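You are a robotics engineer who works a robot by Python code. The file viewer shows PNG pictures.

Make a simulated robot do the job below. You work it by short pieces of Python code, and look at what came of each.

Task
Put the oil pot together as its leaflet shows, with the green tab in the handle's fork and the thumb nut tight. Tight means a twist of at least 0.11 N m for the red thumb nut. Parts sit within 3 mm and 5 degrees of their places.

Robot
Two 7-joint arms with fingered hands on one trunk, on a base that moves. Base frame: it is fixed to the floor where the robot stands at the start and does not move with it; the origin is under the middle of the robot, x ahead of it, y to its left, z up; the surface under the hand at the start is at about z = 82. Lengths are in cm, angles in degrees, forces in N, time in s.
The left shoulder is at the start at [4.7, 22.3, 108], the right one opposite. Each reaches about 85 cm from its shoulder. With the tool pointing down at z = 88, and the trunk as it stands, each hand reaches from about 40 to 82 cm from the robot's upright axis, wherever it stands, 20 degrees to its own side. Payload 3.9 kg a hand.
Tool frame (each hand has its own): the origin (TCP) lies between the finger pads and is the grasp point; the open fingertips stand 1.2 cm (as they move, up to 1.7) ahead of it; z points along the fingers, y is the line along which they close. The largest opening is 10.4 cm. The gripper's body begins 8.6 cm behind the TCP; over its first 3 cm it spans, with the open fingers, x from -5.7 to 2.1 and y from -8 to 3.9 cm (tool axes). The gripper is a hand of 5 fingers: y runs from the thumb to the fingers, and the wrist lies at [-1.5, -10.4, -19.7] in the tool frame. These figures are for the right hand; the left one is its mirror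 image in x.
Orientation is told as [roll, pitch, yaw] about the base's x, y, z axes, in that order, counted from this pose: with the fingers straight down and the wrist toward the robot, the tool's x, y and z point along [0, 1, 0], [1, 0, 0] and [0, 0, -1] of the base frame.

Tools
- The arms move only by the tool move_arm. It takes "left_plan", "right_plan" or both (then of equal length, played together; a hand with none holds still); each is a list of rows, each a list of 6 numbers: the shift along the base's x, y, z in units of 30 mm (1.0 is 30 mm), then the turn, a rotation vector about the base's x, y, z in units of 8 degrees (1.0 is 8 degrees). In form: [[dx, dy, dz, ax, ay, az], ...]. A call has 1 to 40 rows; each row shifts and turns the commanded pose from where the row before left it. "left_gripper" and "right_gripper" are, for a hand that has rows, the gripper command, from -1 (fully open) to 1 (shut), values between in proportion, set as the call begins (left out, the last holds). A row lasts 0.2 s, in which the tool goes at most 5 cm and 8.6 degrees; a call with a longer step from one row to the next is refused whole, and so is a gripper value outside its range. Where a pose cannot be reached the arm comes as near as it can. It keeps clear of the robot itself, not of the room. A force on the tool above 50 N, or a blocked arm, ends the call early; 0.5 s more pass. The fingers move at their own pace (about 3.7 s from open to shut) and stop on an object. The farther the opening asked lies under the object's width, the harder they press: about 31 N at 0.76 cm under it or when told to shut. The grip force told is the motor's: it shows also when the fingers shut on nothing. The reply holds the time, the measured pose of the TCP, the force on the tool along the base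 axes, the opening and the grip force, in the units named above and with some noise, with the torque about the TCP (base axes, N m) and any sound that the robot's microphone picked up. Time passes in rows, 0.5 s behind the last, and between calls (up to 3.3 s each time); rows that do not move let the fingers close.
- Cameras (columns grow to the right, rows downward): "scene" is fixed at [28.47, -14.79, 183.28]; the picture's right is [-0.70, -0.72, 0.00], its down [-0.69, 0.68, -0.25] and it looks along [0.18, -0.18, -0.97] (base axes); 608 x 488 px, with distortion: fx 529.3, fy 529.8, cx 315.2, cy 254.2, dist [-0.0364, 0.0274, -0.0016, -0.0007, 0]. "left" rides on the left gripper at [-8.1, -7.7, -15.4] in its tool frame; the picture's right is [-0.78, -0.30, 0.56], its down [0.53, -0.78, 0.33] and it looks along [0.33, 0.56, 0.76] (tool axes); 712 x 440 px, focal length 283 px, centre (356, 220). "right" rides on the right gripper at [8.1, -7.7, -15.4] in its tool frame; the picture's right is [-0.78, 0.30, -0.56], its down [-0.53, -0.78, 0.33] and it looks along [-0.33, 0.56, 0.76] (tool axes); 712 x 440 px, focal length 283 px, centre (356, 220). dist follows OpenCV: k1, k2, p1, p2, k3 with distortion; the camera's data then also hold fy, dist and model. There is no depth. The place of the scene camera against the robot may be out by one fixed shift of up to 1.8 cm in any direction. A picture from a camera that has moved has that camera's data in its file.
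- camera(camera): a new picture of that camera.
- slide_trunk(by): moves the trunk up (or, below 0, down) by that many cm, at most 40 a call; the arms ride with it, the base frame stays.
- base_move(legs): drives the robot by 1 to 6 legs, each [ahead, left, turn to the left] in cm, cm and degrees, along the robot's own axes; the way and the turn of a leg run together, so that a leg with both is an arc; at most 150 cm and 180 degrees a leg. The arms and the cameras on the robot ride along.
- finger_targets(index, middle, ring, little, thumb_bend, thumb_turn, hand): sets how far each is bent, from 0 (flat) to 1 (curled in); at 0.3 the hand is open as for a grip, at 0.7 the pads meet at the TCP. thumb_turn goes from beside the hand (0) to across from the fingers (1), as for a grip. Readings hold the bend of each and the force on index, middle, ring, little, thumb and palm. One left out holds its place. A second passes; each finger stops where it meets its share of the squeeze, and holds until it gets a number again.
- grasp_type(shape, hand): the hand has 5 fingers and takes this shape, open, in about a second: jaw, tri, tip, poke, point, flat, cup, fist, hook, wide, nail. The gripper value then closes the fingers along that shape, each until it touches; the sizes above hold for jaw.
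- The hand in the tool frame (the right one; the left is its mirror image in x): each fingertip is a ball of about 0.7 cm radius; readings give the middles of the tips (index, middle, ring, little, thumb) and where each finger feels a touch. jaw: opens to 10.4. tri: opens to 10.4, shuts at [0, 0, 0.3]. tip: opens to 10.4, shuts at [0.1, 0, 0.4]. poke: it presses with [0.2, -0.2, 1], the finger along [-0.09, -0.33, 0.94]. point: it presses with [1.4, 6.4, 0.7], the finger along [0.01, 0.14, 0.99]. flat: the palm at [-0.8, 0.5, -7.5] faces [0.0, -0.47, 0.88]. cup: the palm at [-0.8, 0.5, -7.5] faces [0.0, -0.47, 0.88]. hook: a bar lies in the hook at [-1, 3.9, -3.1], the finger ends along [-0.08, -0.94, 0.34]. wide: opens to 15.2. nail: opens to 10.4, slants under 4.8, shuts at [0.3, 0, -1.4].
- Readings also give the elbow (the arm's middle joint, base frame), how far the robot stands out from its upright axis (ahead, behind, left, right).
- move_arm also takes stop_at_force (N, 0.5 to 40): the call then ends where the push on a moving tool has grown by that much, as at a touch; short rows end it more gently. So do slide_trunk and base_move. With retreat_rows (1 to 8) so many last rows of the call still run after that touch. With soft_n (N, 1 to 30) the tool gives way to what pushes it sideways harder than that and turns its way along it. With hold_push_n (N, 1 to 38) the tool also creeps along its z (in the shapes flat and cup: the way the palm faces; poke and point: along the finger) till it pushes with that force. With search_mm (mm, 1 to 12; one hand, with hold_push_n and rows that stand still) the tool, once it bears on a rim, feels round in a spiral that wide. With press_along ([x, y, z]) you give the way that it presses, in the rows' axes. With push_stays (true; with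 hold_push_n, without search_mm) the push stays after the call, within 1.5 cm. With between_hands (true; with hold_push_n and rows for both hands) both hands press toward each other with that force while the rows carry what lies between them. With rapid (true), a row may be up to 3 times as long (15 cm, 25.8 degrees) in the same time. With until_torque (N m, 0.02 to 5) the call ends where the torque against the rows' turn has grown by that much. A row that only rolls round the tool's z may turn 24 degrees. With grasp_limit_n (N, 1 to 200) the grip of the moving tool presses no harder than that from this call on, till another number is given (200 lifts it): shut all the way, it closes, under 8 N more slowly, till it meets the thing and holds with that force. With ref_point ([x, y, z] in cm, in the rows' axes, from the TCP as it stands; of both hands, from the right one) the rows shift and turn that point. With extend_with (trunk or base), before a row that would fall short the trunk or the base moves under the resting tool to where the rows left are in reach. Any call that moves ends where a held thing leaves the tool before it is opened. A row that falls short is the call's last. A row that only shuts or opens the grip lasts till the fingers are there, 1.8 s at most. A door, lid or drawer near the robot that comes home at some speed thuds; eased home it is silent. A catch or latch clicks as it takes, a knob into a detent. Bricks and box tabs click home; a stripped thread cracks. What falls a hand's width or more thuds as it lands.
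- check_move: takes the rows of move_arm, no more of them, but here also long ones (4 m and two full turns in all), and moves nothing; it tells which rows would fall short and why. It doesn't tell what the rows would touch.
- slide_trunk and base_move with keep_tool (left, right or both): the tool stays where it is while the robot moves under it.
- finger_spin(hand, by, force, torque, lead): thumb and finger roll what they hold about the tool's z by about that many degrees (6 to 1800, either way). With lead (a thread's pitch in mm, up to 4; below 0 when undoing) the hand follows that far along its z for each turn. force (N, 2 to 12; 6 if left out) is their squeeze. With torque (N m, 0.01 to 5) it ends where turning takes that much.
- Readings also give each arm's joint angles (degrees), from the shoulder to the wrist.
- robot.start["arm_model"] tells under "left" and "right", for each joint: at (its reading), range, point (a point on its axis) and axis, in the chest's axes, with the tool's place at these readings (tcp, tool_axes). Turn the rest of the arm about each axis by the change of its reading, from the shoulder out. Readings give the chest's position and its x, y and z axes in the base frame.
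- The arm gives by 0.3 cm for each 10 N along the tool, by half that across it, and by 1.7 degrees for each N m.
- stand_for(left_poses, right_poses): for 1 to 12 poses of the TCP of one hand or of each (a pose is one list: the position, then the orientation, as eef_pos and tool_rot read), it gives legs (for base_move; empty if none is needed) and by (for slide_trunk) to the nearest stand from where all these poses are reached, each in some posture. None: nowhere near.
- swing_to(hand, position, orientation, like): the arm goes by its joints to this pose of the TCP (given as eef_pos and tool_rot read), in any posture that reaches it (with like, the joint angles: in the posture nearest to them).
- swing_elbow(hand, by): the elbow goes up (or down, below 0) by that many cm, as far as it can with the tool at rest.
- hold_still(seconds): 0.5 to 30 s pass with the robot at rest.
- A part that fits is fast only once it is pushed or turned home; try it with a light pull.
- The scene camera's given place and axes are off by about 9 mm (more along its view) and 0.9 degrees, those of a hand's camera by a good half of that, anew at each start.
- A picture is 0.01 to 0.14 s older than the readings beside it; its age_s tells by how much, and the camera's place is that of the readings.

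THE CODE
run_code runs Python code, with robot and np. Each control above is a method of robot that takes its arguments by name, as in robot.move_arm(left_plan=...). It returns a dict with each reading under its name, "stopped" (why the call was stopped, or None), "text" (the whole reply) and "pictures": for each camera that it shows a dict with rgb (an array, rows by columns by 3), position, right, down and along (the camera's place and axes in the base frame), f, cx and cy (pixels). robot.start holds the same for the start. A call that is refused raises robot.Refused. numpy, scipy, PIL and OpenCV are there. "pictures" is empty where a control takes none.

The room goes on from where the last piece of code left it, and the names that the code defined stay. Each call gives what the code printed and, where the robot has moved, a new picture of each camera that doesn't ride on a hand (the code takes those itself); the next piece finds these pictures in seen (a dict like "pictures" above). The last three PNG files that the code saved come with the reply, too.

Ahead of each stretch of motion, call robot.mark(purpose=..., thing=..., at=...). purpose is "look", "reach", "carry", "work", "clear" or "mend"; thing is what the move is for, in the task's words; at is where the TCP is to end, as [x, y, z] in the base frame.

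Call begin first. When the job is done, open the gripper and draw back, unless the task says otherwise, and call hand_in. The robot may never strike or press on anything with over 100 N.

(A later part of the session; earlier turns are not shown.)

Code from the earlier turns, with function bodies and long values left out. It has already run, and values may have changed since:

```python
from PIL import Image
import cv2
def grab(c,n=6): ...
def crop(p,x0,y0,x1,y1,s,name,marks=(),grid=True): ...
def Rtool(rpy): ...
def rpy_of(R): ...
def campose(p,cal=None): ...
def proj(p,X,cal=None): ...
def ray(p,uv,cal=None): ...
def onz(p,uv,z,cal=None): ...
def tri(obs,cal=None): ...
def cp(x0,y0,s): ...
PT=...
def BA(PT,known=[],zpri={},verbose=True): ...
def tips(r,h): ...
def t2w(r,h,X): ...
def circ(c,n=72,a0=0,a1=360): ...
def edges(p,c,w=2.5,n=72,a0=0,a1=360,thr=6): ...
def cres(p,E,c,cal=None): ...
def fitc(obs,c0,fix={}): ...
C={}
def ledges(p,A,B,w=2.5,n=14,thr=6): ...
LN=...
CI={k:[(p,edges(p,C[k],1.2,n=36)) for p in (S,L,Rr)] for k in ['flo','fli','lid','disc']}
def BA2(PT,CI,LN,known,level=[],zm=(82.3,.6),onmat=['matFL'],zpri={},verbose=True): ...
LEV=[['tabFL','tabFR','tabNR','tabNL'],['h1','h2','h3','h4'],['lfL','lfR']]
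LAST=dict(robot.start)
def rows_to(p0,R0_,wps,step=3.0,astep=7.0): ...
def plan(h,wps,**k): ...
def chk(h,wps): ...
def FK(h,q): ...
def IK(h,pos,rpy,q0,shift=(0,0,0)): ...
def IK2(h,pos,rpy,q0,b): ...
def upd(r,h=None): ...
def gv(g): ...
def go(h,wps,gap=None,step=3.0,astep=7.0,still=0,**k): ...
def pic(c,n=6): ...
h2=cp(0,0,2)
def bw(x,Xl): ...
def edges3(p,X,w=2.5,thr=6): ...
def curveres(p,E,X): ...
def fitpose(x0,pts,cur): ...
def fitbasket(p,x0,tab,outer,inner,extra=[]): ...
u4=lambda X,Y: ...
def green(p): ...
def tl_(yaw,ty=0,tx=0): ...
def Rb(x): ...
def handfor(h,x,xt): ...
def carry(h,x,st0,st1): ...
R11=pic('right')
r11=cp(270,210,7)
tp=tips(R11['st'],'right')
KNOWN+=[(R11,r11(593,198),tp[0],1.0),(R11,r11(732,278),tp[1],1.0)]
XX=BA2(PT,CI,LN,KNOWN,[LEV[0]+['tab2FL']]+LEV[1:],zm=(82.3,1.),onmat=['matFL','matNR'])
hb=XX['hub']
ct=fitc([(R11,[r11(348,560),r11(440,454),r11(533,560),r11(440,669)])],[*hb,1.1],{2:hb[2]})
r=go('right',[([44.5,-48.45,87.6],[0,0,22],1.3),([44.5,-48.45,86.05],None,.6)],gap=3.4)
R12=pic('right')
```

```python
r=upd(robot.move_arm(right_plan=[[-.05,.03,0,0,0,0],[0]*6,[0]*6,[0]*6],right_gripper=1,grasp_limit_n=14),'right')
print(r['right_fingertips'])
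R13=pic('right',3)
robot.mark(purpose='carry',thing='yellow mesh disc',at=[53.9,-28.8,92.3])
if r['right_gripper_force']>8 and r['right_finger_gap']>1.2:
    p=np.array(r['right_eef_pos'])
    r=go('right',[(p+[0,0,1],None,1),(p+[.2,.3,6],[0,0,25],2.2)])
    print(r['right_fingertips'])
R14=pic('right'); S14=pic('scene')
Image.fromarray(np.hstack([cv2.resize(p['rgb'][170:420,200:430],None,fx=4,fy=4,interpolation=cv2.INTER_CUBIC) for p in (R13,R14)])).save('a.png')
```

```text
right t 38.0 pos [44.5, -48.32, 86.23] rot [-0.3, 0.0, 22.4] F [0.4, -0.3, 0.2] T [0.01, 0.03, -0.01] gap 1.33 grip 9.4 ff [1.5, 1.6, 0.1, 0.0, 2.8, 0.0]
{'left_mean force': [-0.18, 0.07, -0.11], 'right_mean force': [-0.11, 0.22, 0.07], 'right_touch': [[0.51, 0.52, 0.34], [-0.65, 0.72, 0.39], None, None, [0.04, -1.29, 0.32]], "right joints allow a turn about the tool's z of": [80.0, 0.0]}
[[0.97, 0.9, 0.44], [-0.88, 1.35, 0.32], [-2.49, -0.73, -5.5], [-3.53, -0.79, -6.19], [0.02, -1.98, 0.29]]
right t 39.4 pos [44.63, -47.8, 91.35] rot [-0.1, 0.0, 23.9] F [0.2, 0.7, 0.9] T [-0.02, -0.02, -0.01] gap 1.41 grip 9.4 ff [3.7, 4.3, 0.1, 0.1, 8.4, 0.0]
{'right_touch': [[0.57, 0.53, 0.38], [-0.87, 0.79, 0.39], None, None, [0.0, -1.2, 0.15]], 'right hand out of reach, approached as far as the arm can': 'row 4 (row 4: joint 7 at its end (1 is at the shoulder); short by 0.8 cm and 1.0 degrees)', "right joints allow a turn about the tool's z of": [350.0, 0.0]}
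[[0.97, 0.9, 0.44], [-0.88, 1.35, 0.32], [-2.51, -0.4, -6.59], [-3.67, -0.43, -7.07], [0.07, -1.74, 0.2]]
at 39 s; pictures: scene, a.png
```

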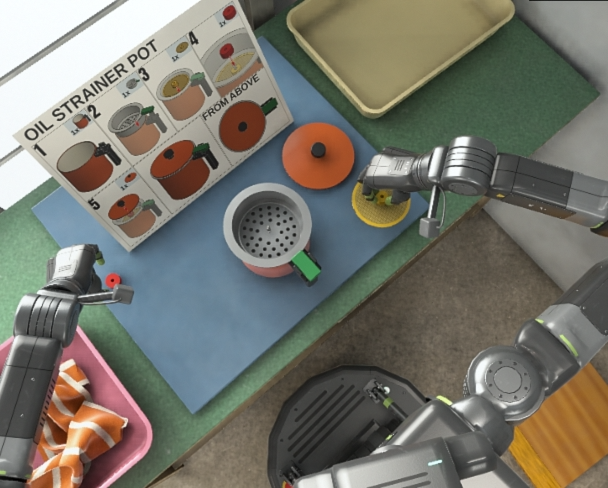

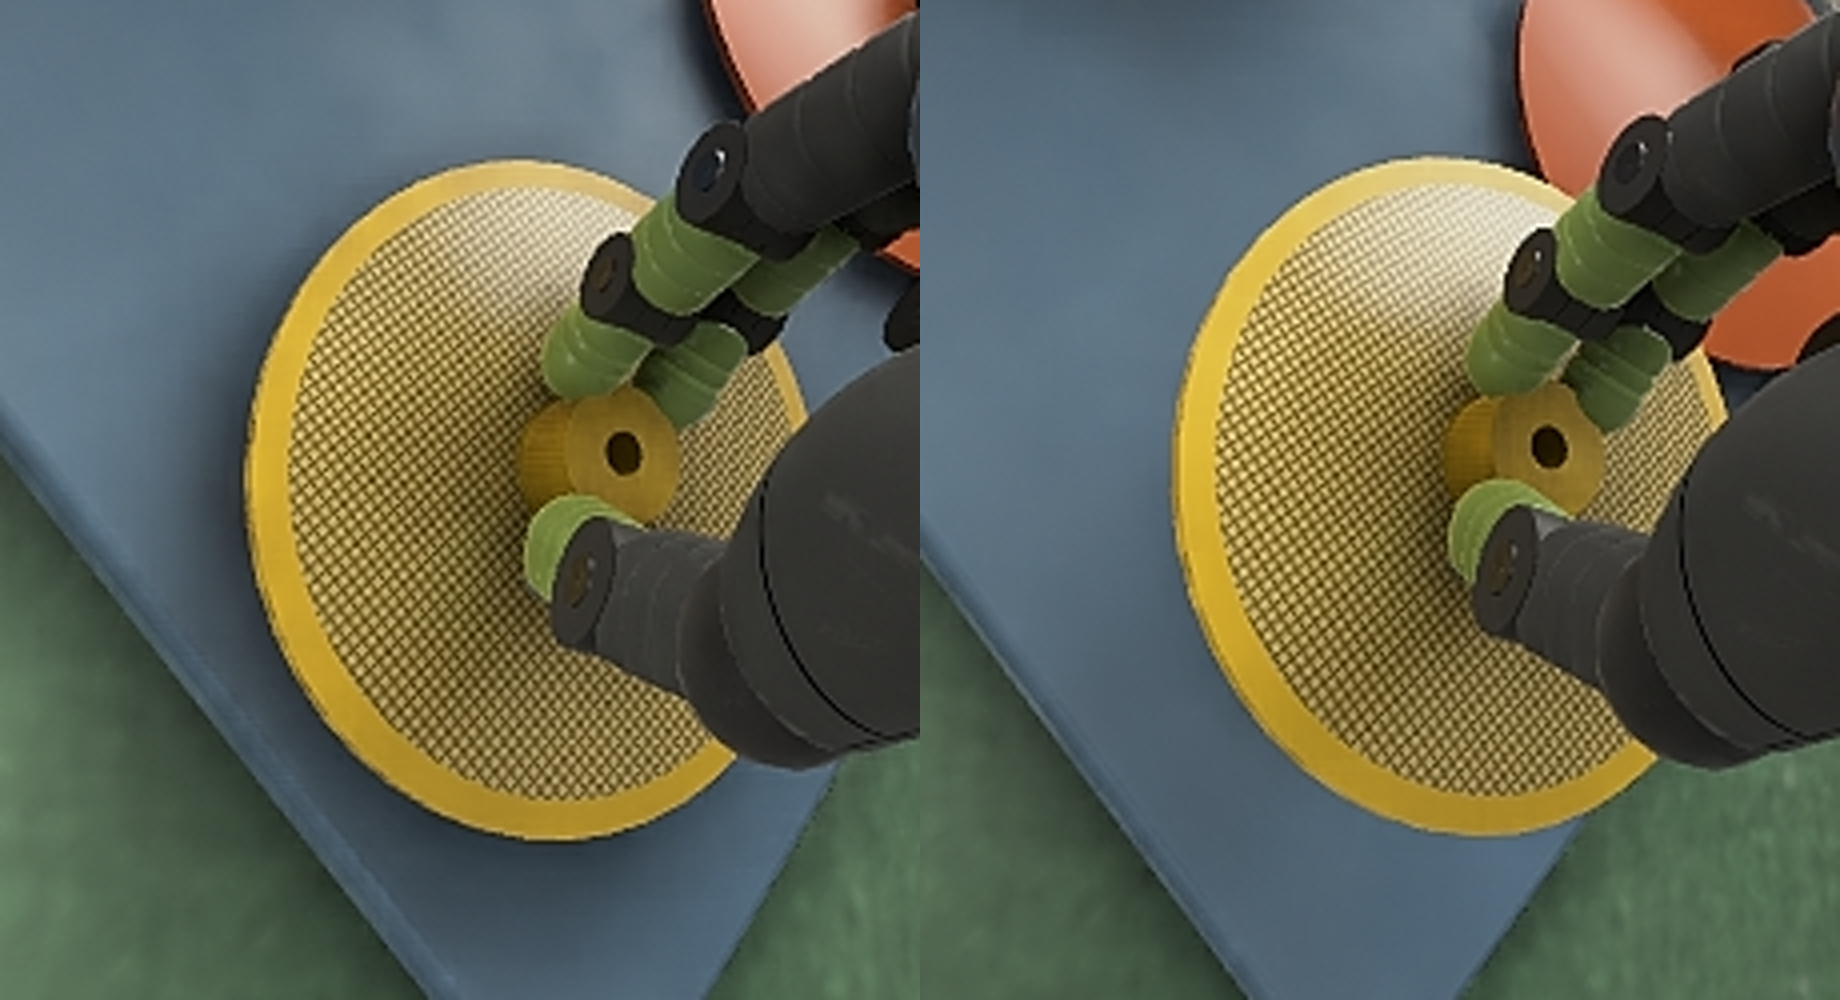

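```python
print(LAST['right_joint angles'])
for ya,yb in ((15,15),(15,25),(10,5)):
    print(chk('right',[([47,-45,98],[0,0,ya]),([51,-37,100],[0,0,(ya+yb)/2]),([53.9,-28.8,99],[0,0,yb]),([53.9,-28.8,91.5],None)]))
q=np.array(LAST['right_joint angles'])
for yb in (0,15,30): print(yb,IK2('right',[53.9,-28.8,95],[0,0,yb],q,(6,-11.8,0)))
```

```text
[82.9, 97.5, -69.9, 127.5, -90.1, 56.5, -172.1]
every row is in reach
right fingertips at the last pose, as now bent (base frame): [[54.5, -27.8, 91.1], [55.3, -29.4, 91.1], [54.1, -31.4, 98.1], [54.3, -32.6, 98.6], [52.2, -29.4, 91.3]]
every row is in reach
right fingertips at the last pose, as now bent (base frame): [[54.3, -27.7, 91.1], [55.4, -29.2, 91.1], [54.5, -31.3, 98.1], [54.9, -32.5, 98.6], [52.3, -29.6, 91.3]]
every row is in reach
right fingertips at the last pose, as now bent (base frame): [[54.7, -27.9, 91.1], [55.2, -29.7, 91.1], [53.7, -31.4, 98.1], [53.7, -32.6, 98.6], [52.1, -29.1, 91.3]]
0 (array([  96.59957238,   50.1851837 ,  -75.17450052,  123.08635095,
       -117.88567385,   90.11698544, -110.28494443]), np.float64(0.0013778326432564937))
15 (array([  95.38808816,   54.18528279,  -73.84944413,  121.94081448,
       -112.61697525,   80.10304496, -127.44796363]), np.float64(0.0010902779035844475))
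30 (array([  94.85463129,   56.82032647,  -73.49632423,  118.93216063,
       -104.16553775,   71.86980918, -146.51938838]), np.float64(0.0007460743064410776))
at 39 s; pictures: scene
```

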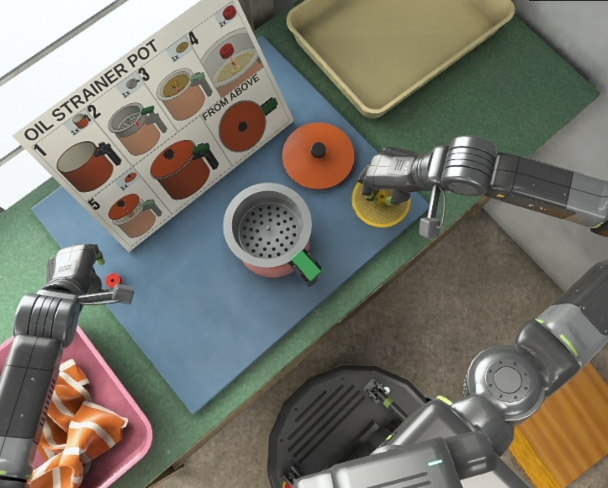

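```python
r=go('right',[([46.5,-45.5,98],[0,0,15]),([51,-37,100],None),([53.9,-28.8,99],None,2.3)])
print(r['right_fingertips'])
R15=pic('right'); S15=pic('scene'); L15=pic('left')
crop(R15,190,150,450,440,4,'a.png',[proj(R15,circ(C['flo3']))])
crop(S15,205,140,435,300,5,'b.png',[proj(S15,circ(C['flo3']))])
crop(L15,0,0,712,440,2,'c.png')
```

```text
right t 42.8 pos [54.02, -28.78, 98.89] rot [-0.3, -0.3, 15.3] F [0.6, -0.5, 0.9] T [0.01, 0.01, 0.03] gap 1.21 grip 11.2 ff [4.1, 5.6, 0.0, 0.0, 9.8, 0.2]
{'right_touch': [[0.6, 0.52, 0.35], [-0.75, 0.81, 0.41], None, None, [-0.09, -1.21, 0.26]], "right joints allow a turn about the tool's z of": [320.0, -30.0]}
[[0.93, 0.8, 0.25], [-0.88, 1.35, 0.32], [-2.51, -0.4, -6.59], [-3.67, -0.43, -7.07], [-0.01, -1.61, 0.3]]
at 43 s; pictures: scene, a.png, b.png, c.png
```

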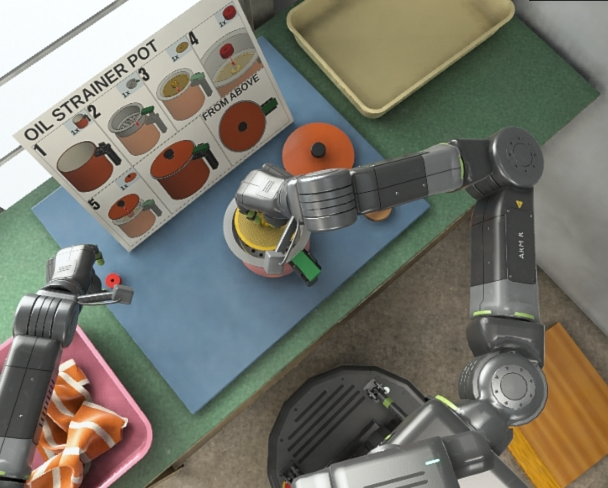

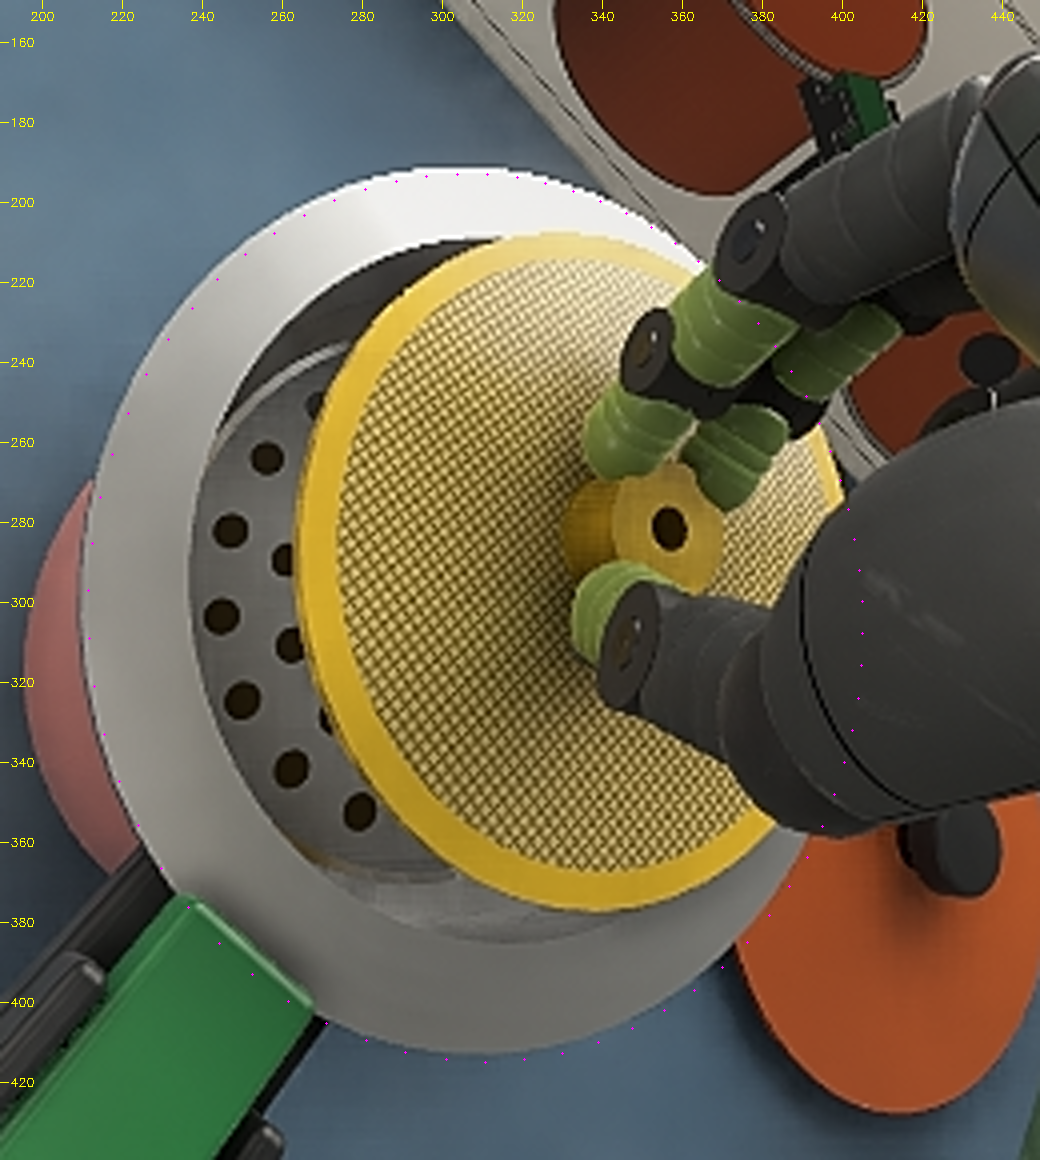

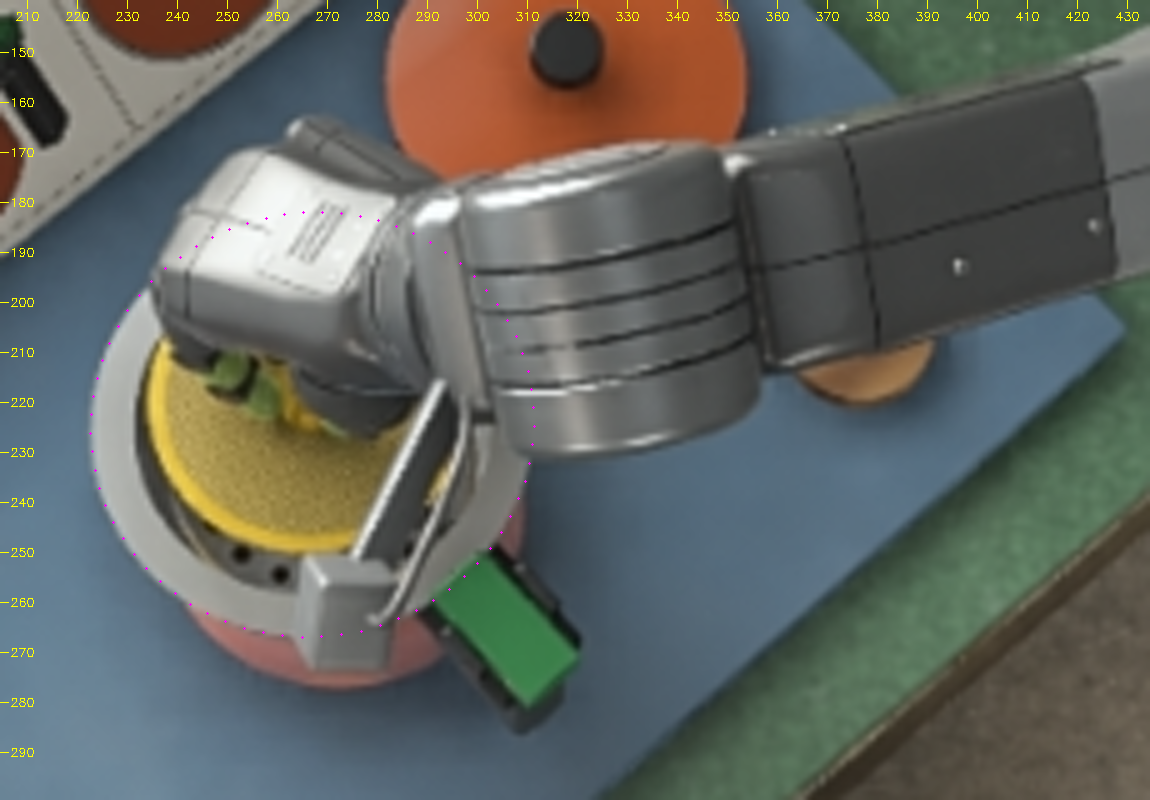

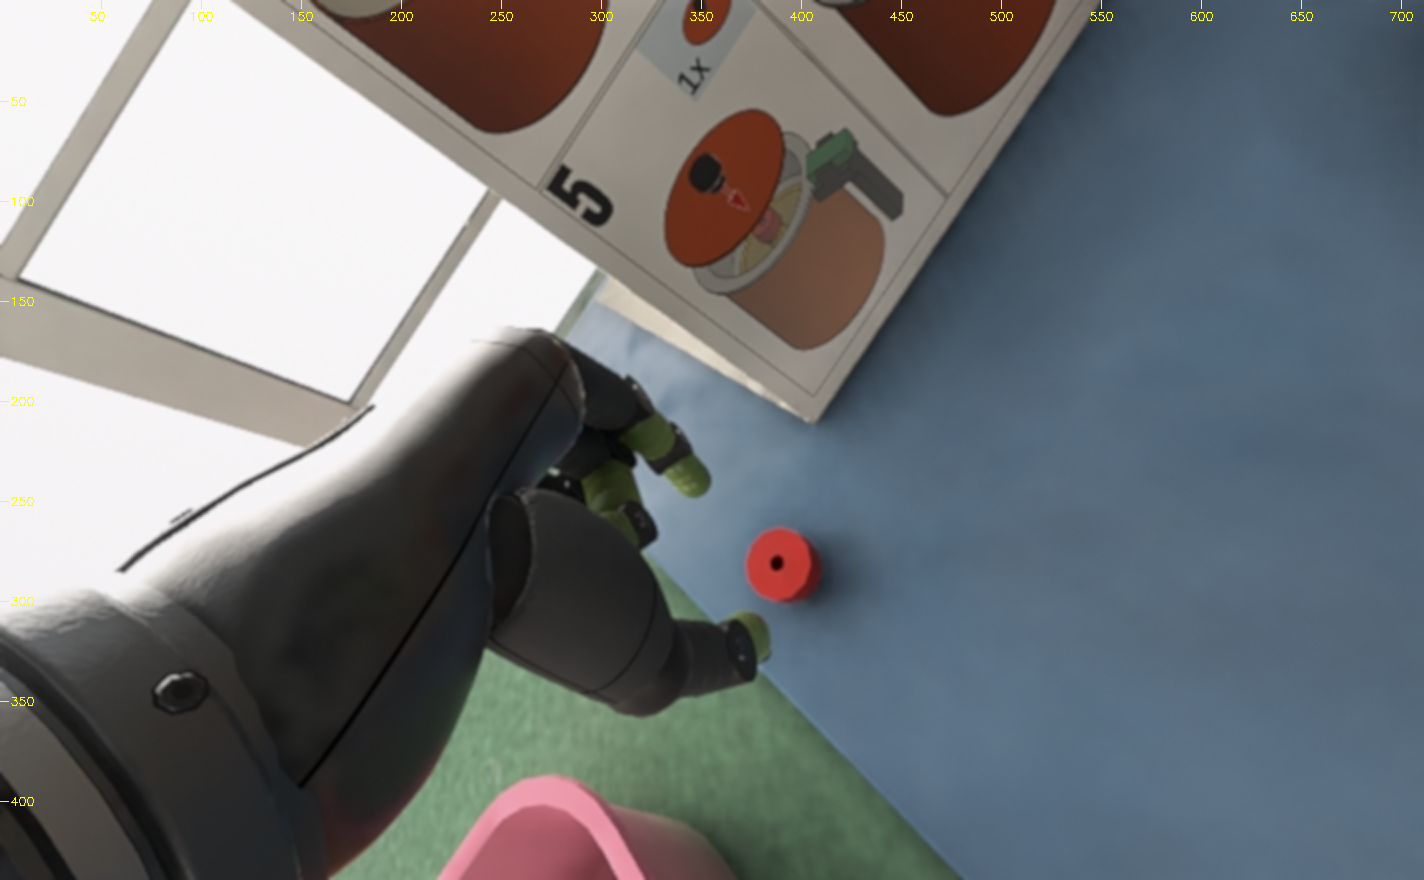

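```python
c=np.array([44.55,-48.45,84.7,5.42])
for it in range(2): c,e=fitc([(R12,edges(R12,c,2.5,a0=-170,a1=180))],c,{3:5.42})
print(c,e)
hole12=r11(601,464); t,d=ray(R12,hole12); s_=((c[:2]-t[:2])@d[0,:2])/(d[0,:2]@d[0,:2]); print('hub top',t+s_*d[0]); HH=(t+s_*d[0])[2]-c[2]
r15=cp(190,150,4)
x=np.array([54,-28.8,97.4,0,0,0])
pts=[(R15,[[0,0,HH]],[r15(669.5,528)])]*6
x,e=fitpose(x,pts,[(R15,[0,0,0,5.42],[r15(560,232),r15(297,560),r15(595,911),r15(843,490)])])
for it in range(3): x,e=fitpose(x,pts,[(R15,[0,0,0,5.42],edges3(R15,bw(x,circ([0,0,0,5.42],60)),1.5))]); x[5]=0
print('disc',x.round(2),e); xd=x
print('disc S',fitc([(S15,edges(S15,[*x[:3],5.42],1.5,a0=30,a1=180))],[*x[:3],5.42],{2:x[2]}))
xb=np.array([53.9,-28.8,94.9,0,0,0])
for it in range(3): xb,e=fitpose(xb,[],[(R15,cc,edges3(R15,bw(xb,circ(cc,60)),3-it*.6)) for cc in ([0,0,0,7.64],[0,0,-.05,6.1])]); xb[5]=0
print('basket',xb.round(2),e, fitc([(R15,edges(R15,[*xb[:3],7.64],1.5))],[*xb[:3],7.64],{3:7.64}))
crop(R15,190,150,450,440,4,'a.png',[proj(R15,bw(xb,circ([0,0,0,7.64]))),proj(R15,bw(xd,circ([0,0,0,5.42]))),proj(R15,bw(xd,circ([0,0,HH,1.1],24))),proj(R15,bw(xd,circ([0,0,0,1.1],24))),proj(R15,bw(xd,circ([0,0,0,4.85])))])
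```

```text
[ 44.56790513 -48.49477708  84.64719018   5.42      ] 0.2560475513504936
hub top [ 44.57312551 -48.4837923   86.01517004]
disc [ 53.89 -28.81  97.25   2.33   0.31   0.  ] 0.16717033578993323
disc S (array([ 53.90580519, -29.00060581,  97.24688528,   5.46105284]), np.float64(0.08961768419204795))
basket [ 53.9  -28.64  94.87  -0.25  -0.48   0.  ] 0.4713896876579081 (array([ 53.93226659, -28.65962042,  94.87119622,   7.64      ]), np.float64(0.10845497277015972))
at 43 s; pictures: a.png
```

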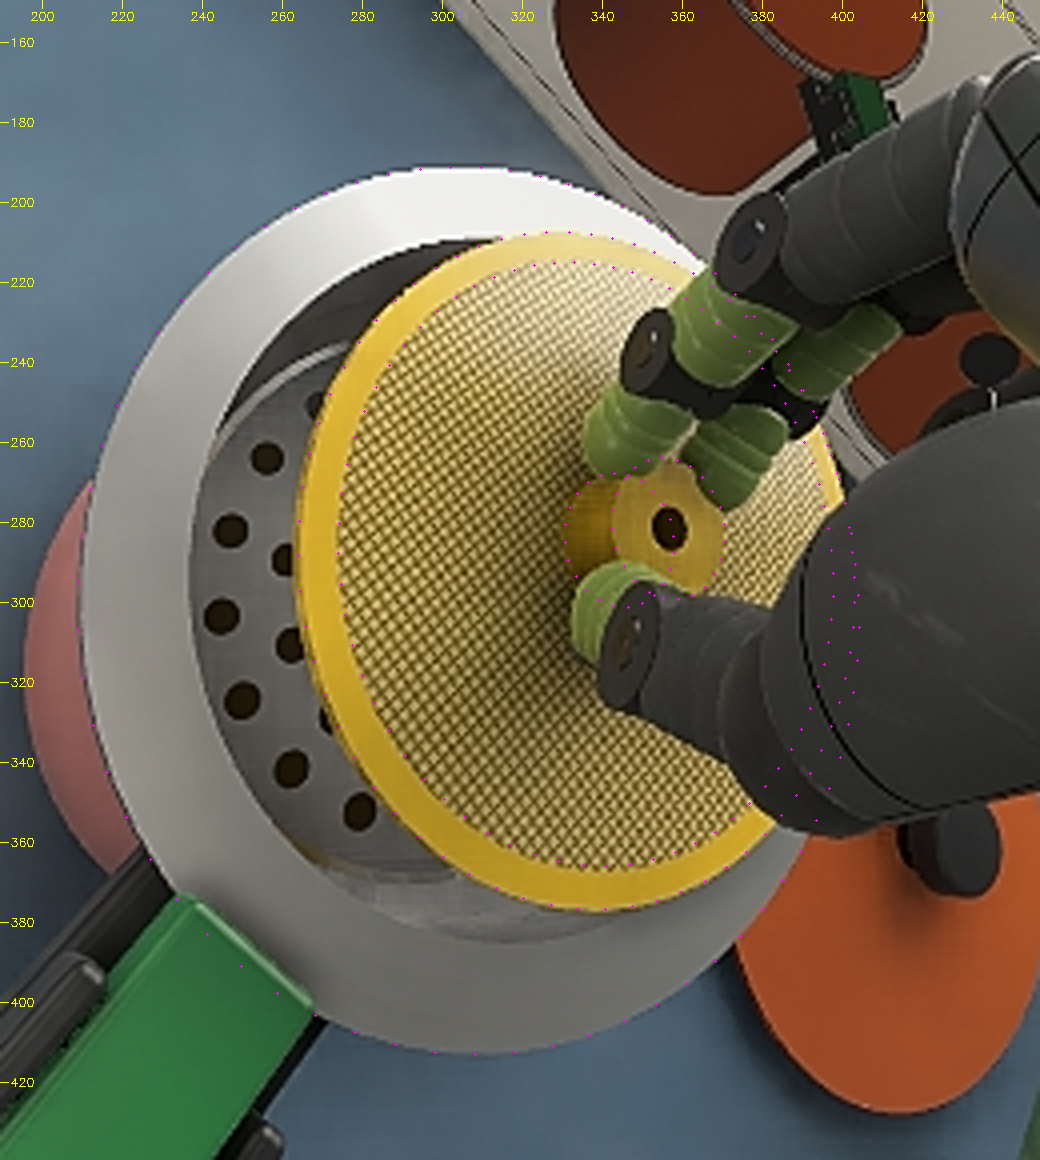

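```python
def fitdisc(p,x):
    pts=[(p,[[0,0,HH]],[darkc(p,proj(p,bw(x,[0,0,HH]))[0])])]*6
    for it in range(3): x,e=fitpose(x,pts,[(p,[0,0,0,5.42],edges3(p,bw(x,circ([0,0,0,5.42],60)),2))]); x[5]=0
    return x,e
def darkc(p,uv,w=8):
    u,v=int(round(uv[0])),int(round(uv[1])); g=p['rgb'][v-w:v+w+1,u-w:u+w+1,0].astype(float)
    yy,xx=np.mgrid[-w:w+1,-w:w+1]; m=np.clip((np.percentile(g,70)+g.min())/2-g,0,15)*(xx**2+yy**2<=w*w)
    return np.array([u+(m*xx).sum()/m.sum(),v+(m*yy).sum()/m.sum()])
def fitfl(p,c=(53.9,-28.75,94.9,7.64)):
    c=np.array(c)
    for w in (3.5,2,1.5): c,e=fitc([(p,edges(p,c,w))],c,{3:7.64})
    return c,e
r=go('right',[(*handfor('right',xd,[53.92,-28.66,94.35,0.3,0,0]),.8)],stop_at_force=4)
R16=pic('right')
xd2=carry('right',xd,R15['st'],r); xd2[5]=0
xd2,e=fitdisc(R16,xd2); print(xd2.round(2),e,fitfl(R16))
crop(R16,190,150,450,440,3,'a.png',[proj(R16,bw(xd2,circ([0,0,0,5.42])))])
```

```text
right t 44.5 pos [53.88, -28.63, 96.05] rot [-1.9, 0.2, 15.3] F [0.0, -0.2, 0.0] T [0.01, -0.03, 0.02] gap 1.27 grip 9.4 ff [4.5, 5.9, 0.0, 0.1, 9.9, 0.1]
{'right_touch': [[0.64, 0.54, 0.41], [-0.76, 0.75, 0.49], None, None, [-0.07, -1.13, 0.32]], "right joints allow a turn about the tool's z of": [320.0, -30.0]}
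[ 53.81 -28.89  94.5   -0.43   0.97   0.  ] 0.1253959337006298 (array([ 53.89502581, -28.86559781,  94.89150614,   7.64      ]), np.float64(0.09468586520249939))
at 44 s; pictures: scene, a.png
```

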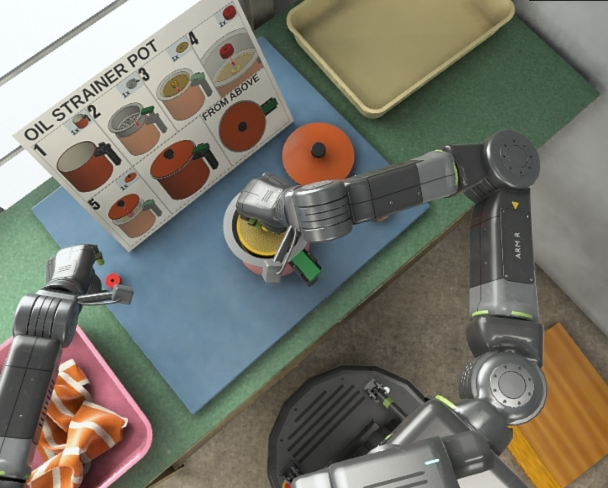

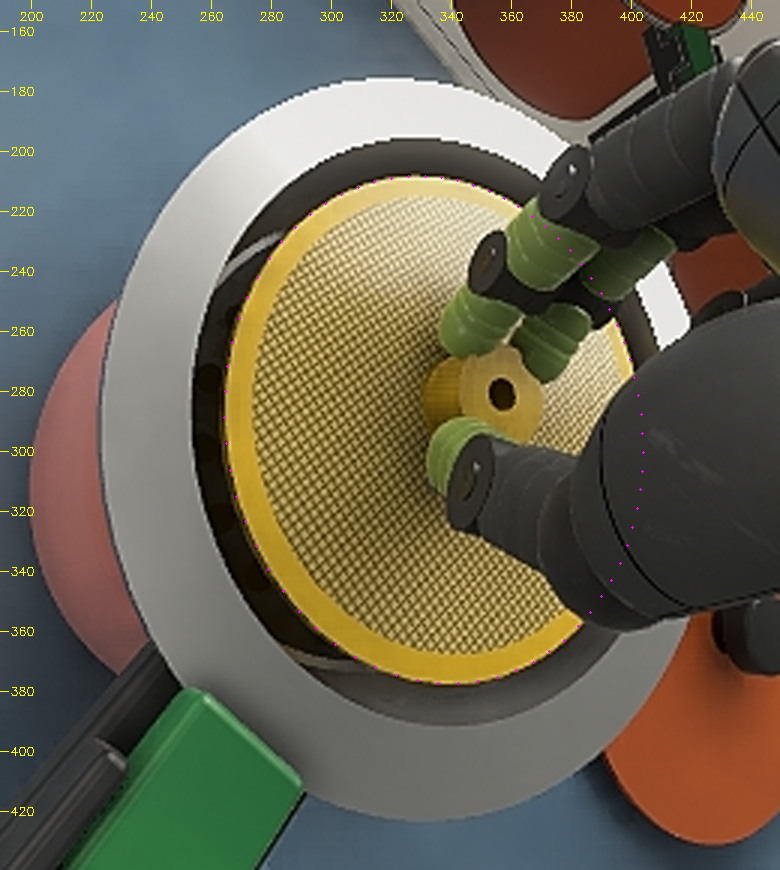

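```python
p=np.array(LAST['right_eef_pos'])
r=go('right',[(p+[.09,.02,-.25],None,.3),(p+[.09,.02,-1.3],None,.27),(p+[.09,.02,-3.1],None,.45),(p+[.09,.02,-3.75],None,.25)],stop_at_force=3,still=2)
R17=pic('right')
xd3=carry('right',xd2,R16['st'],r); xd3[5]=0
print(xd3.round(2),fitc([(R17,edges(R17,[*xd3[:3],5.42],2))],[*xd3[:3],5.42],{3:5.42}),fitfl(R17))
crop(R17,230,130,480,420,4,'a.png',[proj(R17,bw(xd3,circ([0,0,0,5.42])))])
```

```text
right t 47.6 pos [53.9, -28.69, 92.27] rot [-2.2, -0.1, 15.2] F [0.7, 0.4, 0.9] T [0.01, 0.02, -0.01] gap 1.28 grip 9.5 ff [3.7, 5.9, 0.0, 0.0, 9.5, 0.0]
{'left_mean force': [0.03, -0.02, -0.28], 'right_mean force': [0.29, 0.22, -0.12], 'right_touch': [[0.6, 0.5, 0.37], [-0.81, 0.83, 0.37], None, None, [-0.05, -1.16, 0.26]], "right joints allow a turn about the tool's z of": [320.0, -30.0]}
[ 53.84 -28.96  90.72  -0.64   0.6    0.  ] (array([ 53.76935318, -28.90353856,  90.91929449,   5.42      ]), np.float64(0.430707891086813)) (array([ 53.88173762, -28.88140022,  94.99431449,   7.64      ]), np.float64(0.09883231576556639))
at 48 s; pictures: scene, a.png
```

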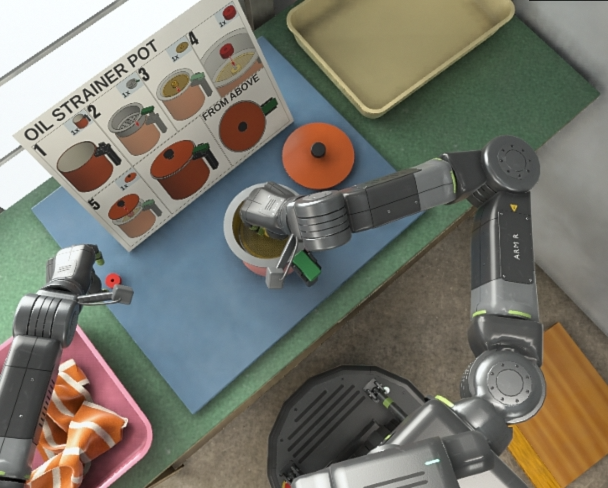

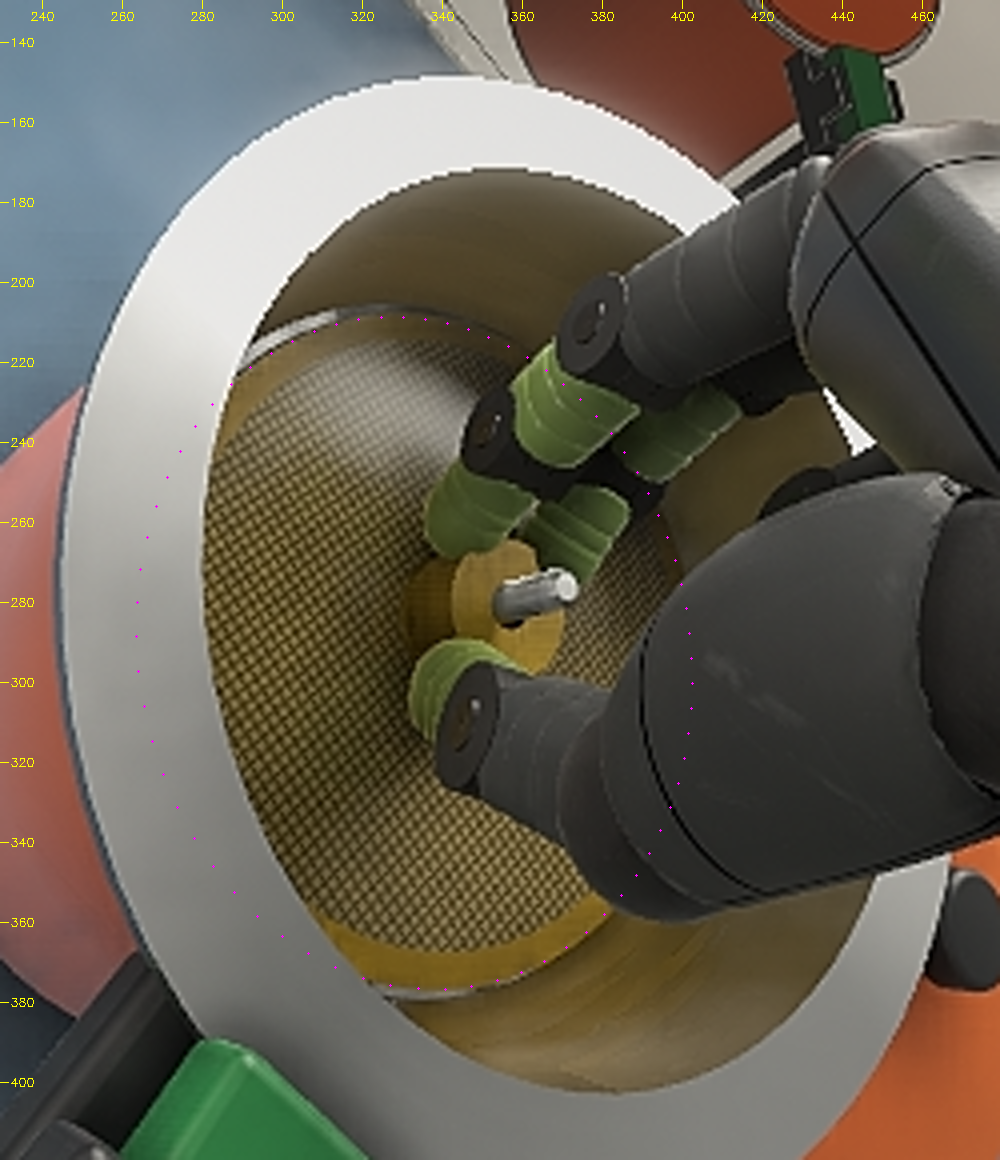

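```python
r=upd(robot.move_arm(right_plan=[[0,0,-.045,0,0,0]]*2+[[0]*6]*2,stop_at_force=2.5),'right')
R18=pic('right',3)
print(chk('right',[([53.9,-28.8,99],None),([57,-38,101],[0,0,22]),([60.55,-47.4,99],[0,0,27]),([60.55,-47.4,87],None)]))
crop(R18,230,130,480,420,3,'a.png')
```

```text
right t 48.6 pos [53.9, -28.73, 92.34] rot [-2.2, -0.1, 15.2] F [0.5, 0.1, 1.3] T [-0.01, 0.0, 0.0] gap 1.4 grip 12.9 ff [5.1, 7.4, 0.1, 0.1, 11.7, 0.1]
STOPPED stopped in row 3 (right hand): the force on the tool changed by as much as was asked; the commanded pose now lies on the row's line, as far along as the tool got
{'right_touch': [[0.53, 0.48, 0.42], [-0.83, 0.77, 0.4], None, None, [-0.01, -1.09, 0.23]], "right joints allow a turn about the tool's z of": [320.0, -30.0], 'stopped in row 3 (right hand)': "the force on the tool changed by as much as was asked; the commanded pose now lies on the row's line, as far along as the tool got"}
right hand would fall short: row 3, 4 (row 3: joint 7 at its end (1 is at the shoulder); short by 3.8 cm and 2.0 degrees; another posture of the arm reaches the last pose; with extend_with the robot looks for a place from which the rows are in reach)
right fingertips at the last pose, as now bent (base frame): [[61.0, -46.3, 86.6], [62.1, -47.6, 86.6], [61.3, -49.8, 93.6], [61.8, -51.0, 94.1], [59.1, -48.2, 86.8]]
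at 49 s; pictures: scene, a.png
```

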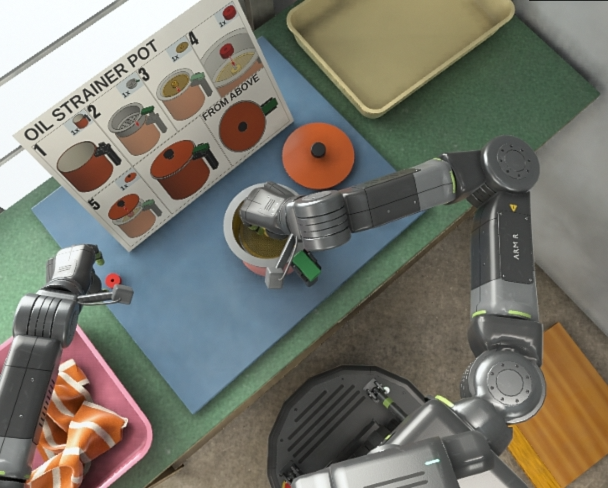

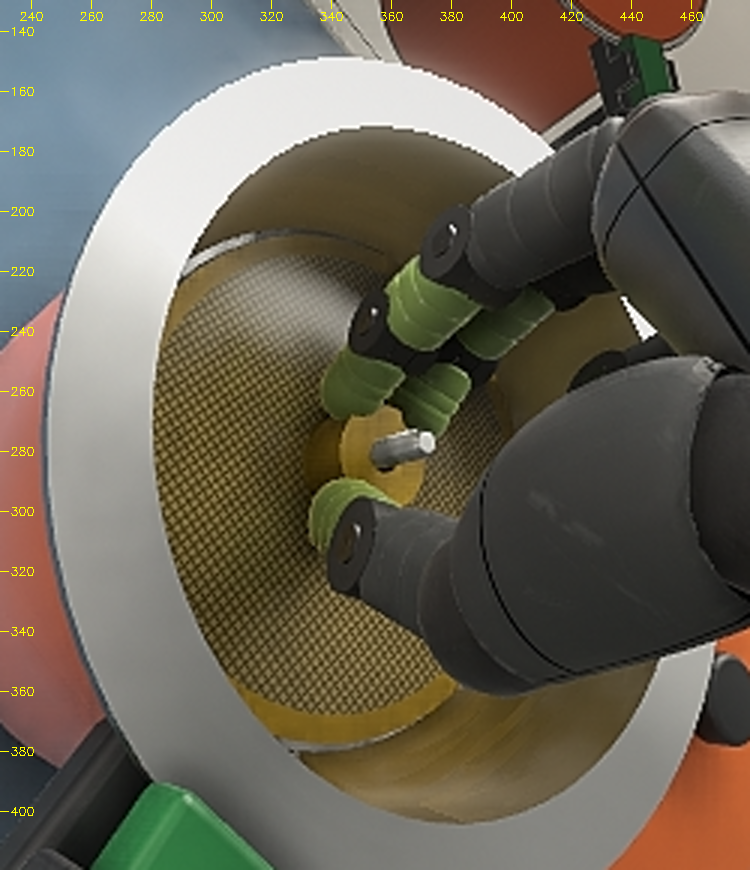

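```python
robot.mark(purpose='clear',thing='yellow mesh disc',at=[60,-47.4,101])
p=np.array(LAST['right_eef_pos'])
W=[(p+[0,0,3],None,1.5),(p+[.3,-1,8],[0,0,15]),([57,-38,102],None),([60,-47.4,101],None)]
t=chk('right',W); print(t)
assert t.startswith('every')
r=upd(robot.move_arm(right_plan=[[0]*6]*3+plan('right',W),right_gripper=gv(3.6)),'right')
R19=pic('right');S19=pic('scene');L19=pic('left')
nh=darkc(L19,[387.5,281.1]); print(nh,onz(L19,nh,84.58))
n0=onz(L19,nh,84.58)[0]
print(fitc([(L19,edges(L19,[*n0,1.42],2))],[*n0,1.42],{2:84.58}))
crop(R19,0,0,712,440,2,'a.png',[proj(R19,circ(C['flo3'])),proj(R19,circ(C['lid']))])
crop(S19,215,175,335,295,6,'b.png',[proj(S19,circ(C['flo3']))])
crop(L19,350,245,425,320,10,'c.png',[proj(L19,circ([*n0,1.42],24)),proj(L19,circ([n0[0],n0[1],83.2,1.42],24))])
```

```text
every row is in reach
right fingertips at the last pose, as now bent (base frame): [[60.7, -46.4, 100.6], [61.5, -48.0, 100.6], [60.3, -50.0, 107.6], [60.5, -51.1, 108.1], [58.4, -47.9, 100.8]]
right t 53.0 pos [60.03, -47.41, 100.92] rot [0.1, -0.2, 15.3] F [0.7, 1.3, 0.5] T [-0.03, 0.04, 0.02] gap 3.66 grip 0.1 ff [0.0, 0.0, 0.1, 0.0, 0.0, 0.0]
{"right joints allow a turn about the tool's z of": [160.0, 0.0]}
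[387.79511192 281.51804477] [[68.70455107 -1.71966156 84.58      ]]
(array([68.67685943, -1.73552109, 84.58      ,  1.37668156]), np.float64(0.11126843141743409))
at 53 s; pictures: scene, a.png, b.png, c.png
```

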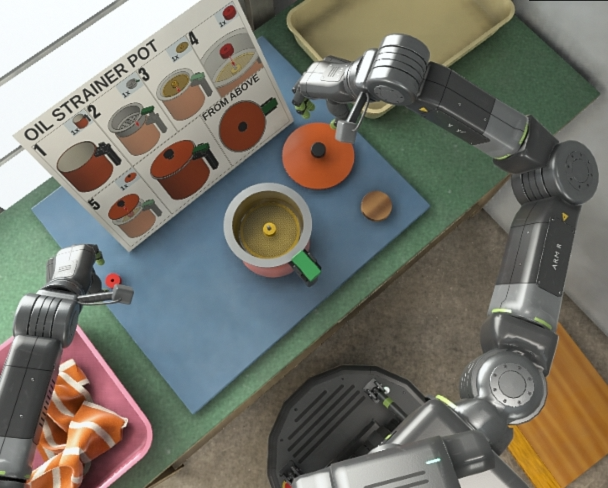

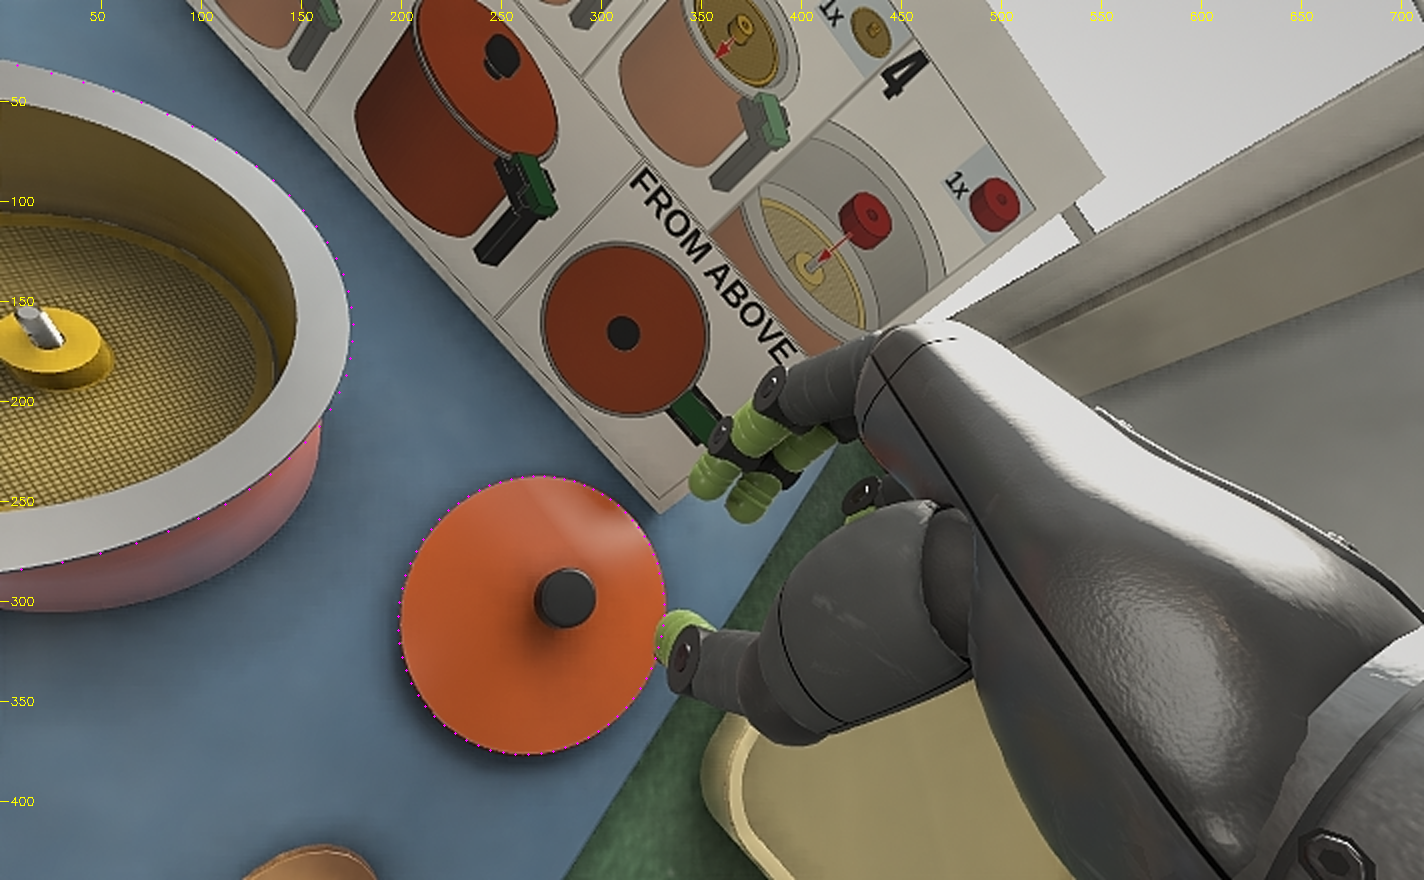

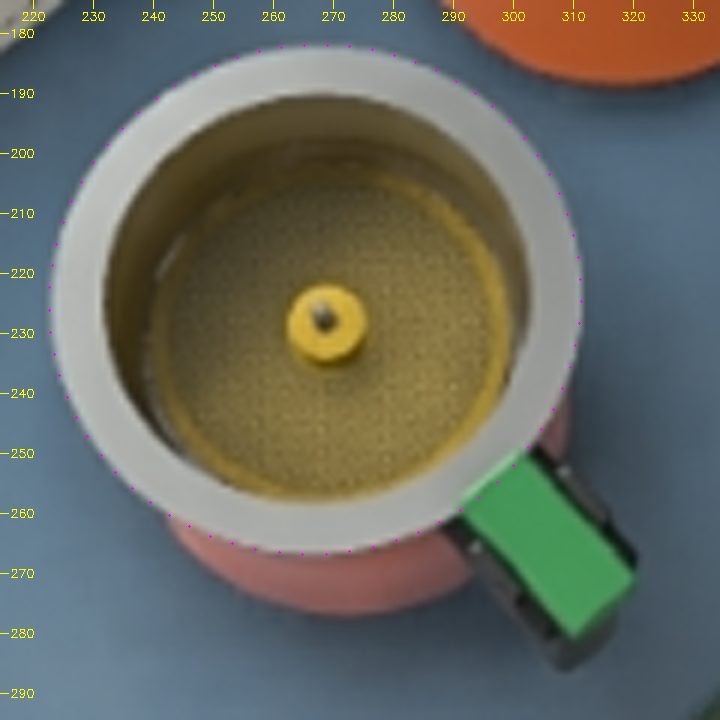

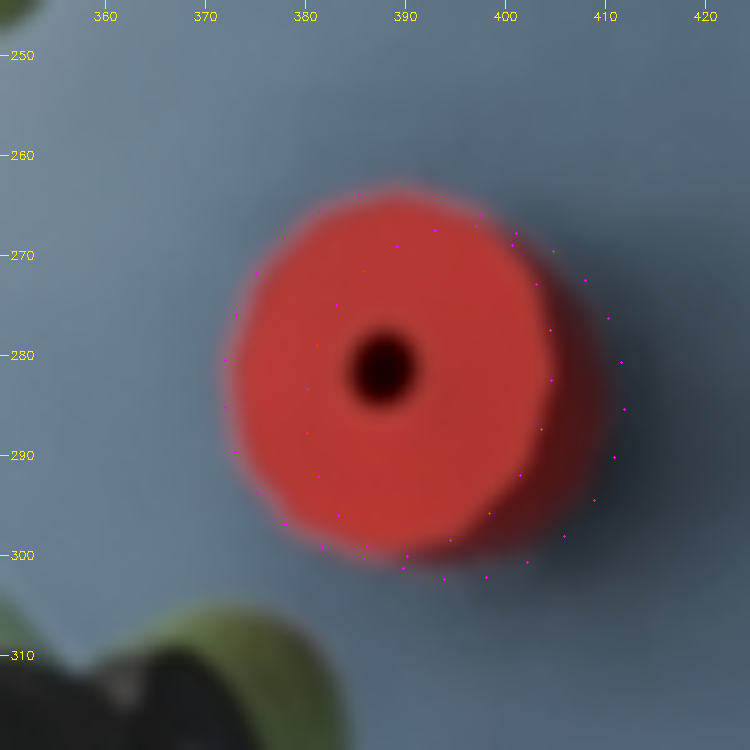

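```python
robot.mark(purpose='reach',thing='red thumb nut',at=[68.75,-1.75,84.4])
print(LAST['left_eef_pos'],LAST['left_fingertips'])
r=go('left',[([68.75,-1.76,85.6],[0,0,-30],1.2),([68.75,-1.76,84.42],None,.4)],stop_at_force=3)
L20=pic('left')
nh2=darkc(L20,proj(L20,n0)[0]); print(nh2,onz(L20,nh2,84.5),tri(PT['nut']+[(L20,nh2)]))
crop(L20,310,215,430,345,8,'a.png',[proj(L20,circ([*n0,1.4],24)),proj(L20,tips(r,'left'))])
```

```text
[68.73, -1.67, 88.83] [[-0.07, 2.9, 0.43], [0.78, -0.45, -4.62], [2.57, -0.72, -5.46], [3.63, -0.76, -6.23], [-0.02, -3.02, 0.34]]
left t 55.3 pos [69.04, -1.68, 84.57] rot [0.0, 0.4, -29.8] F [1.1, -0.6, 0.3] T [0.0, 0.02, 0.01] gap 4.42 grip 0.0 ff [0.0, 0.0, 0.1, 0.1, 0.0, 0.0]
{"left joints allow a turn about the tool's z of": [70.0, -130.0]}
[356.90797546 269.70245399] [[68.74646376 -1.92734097 84.5       ]] (array([68.6942719 , -1.80978896, 84.64494159]), [array([0.2, 0. ]), array([ 0. , -0.2]), array([0.1, 0.7]), array([ 0.3, -0.7]), array([-1.6,  1.5])])
at 55 s; pictures: scene, a.png
```

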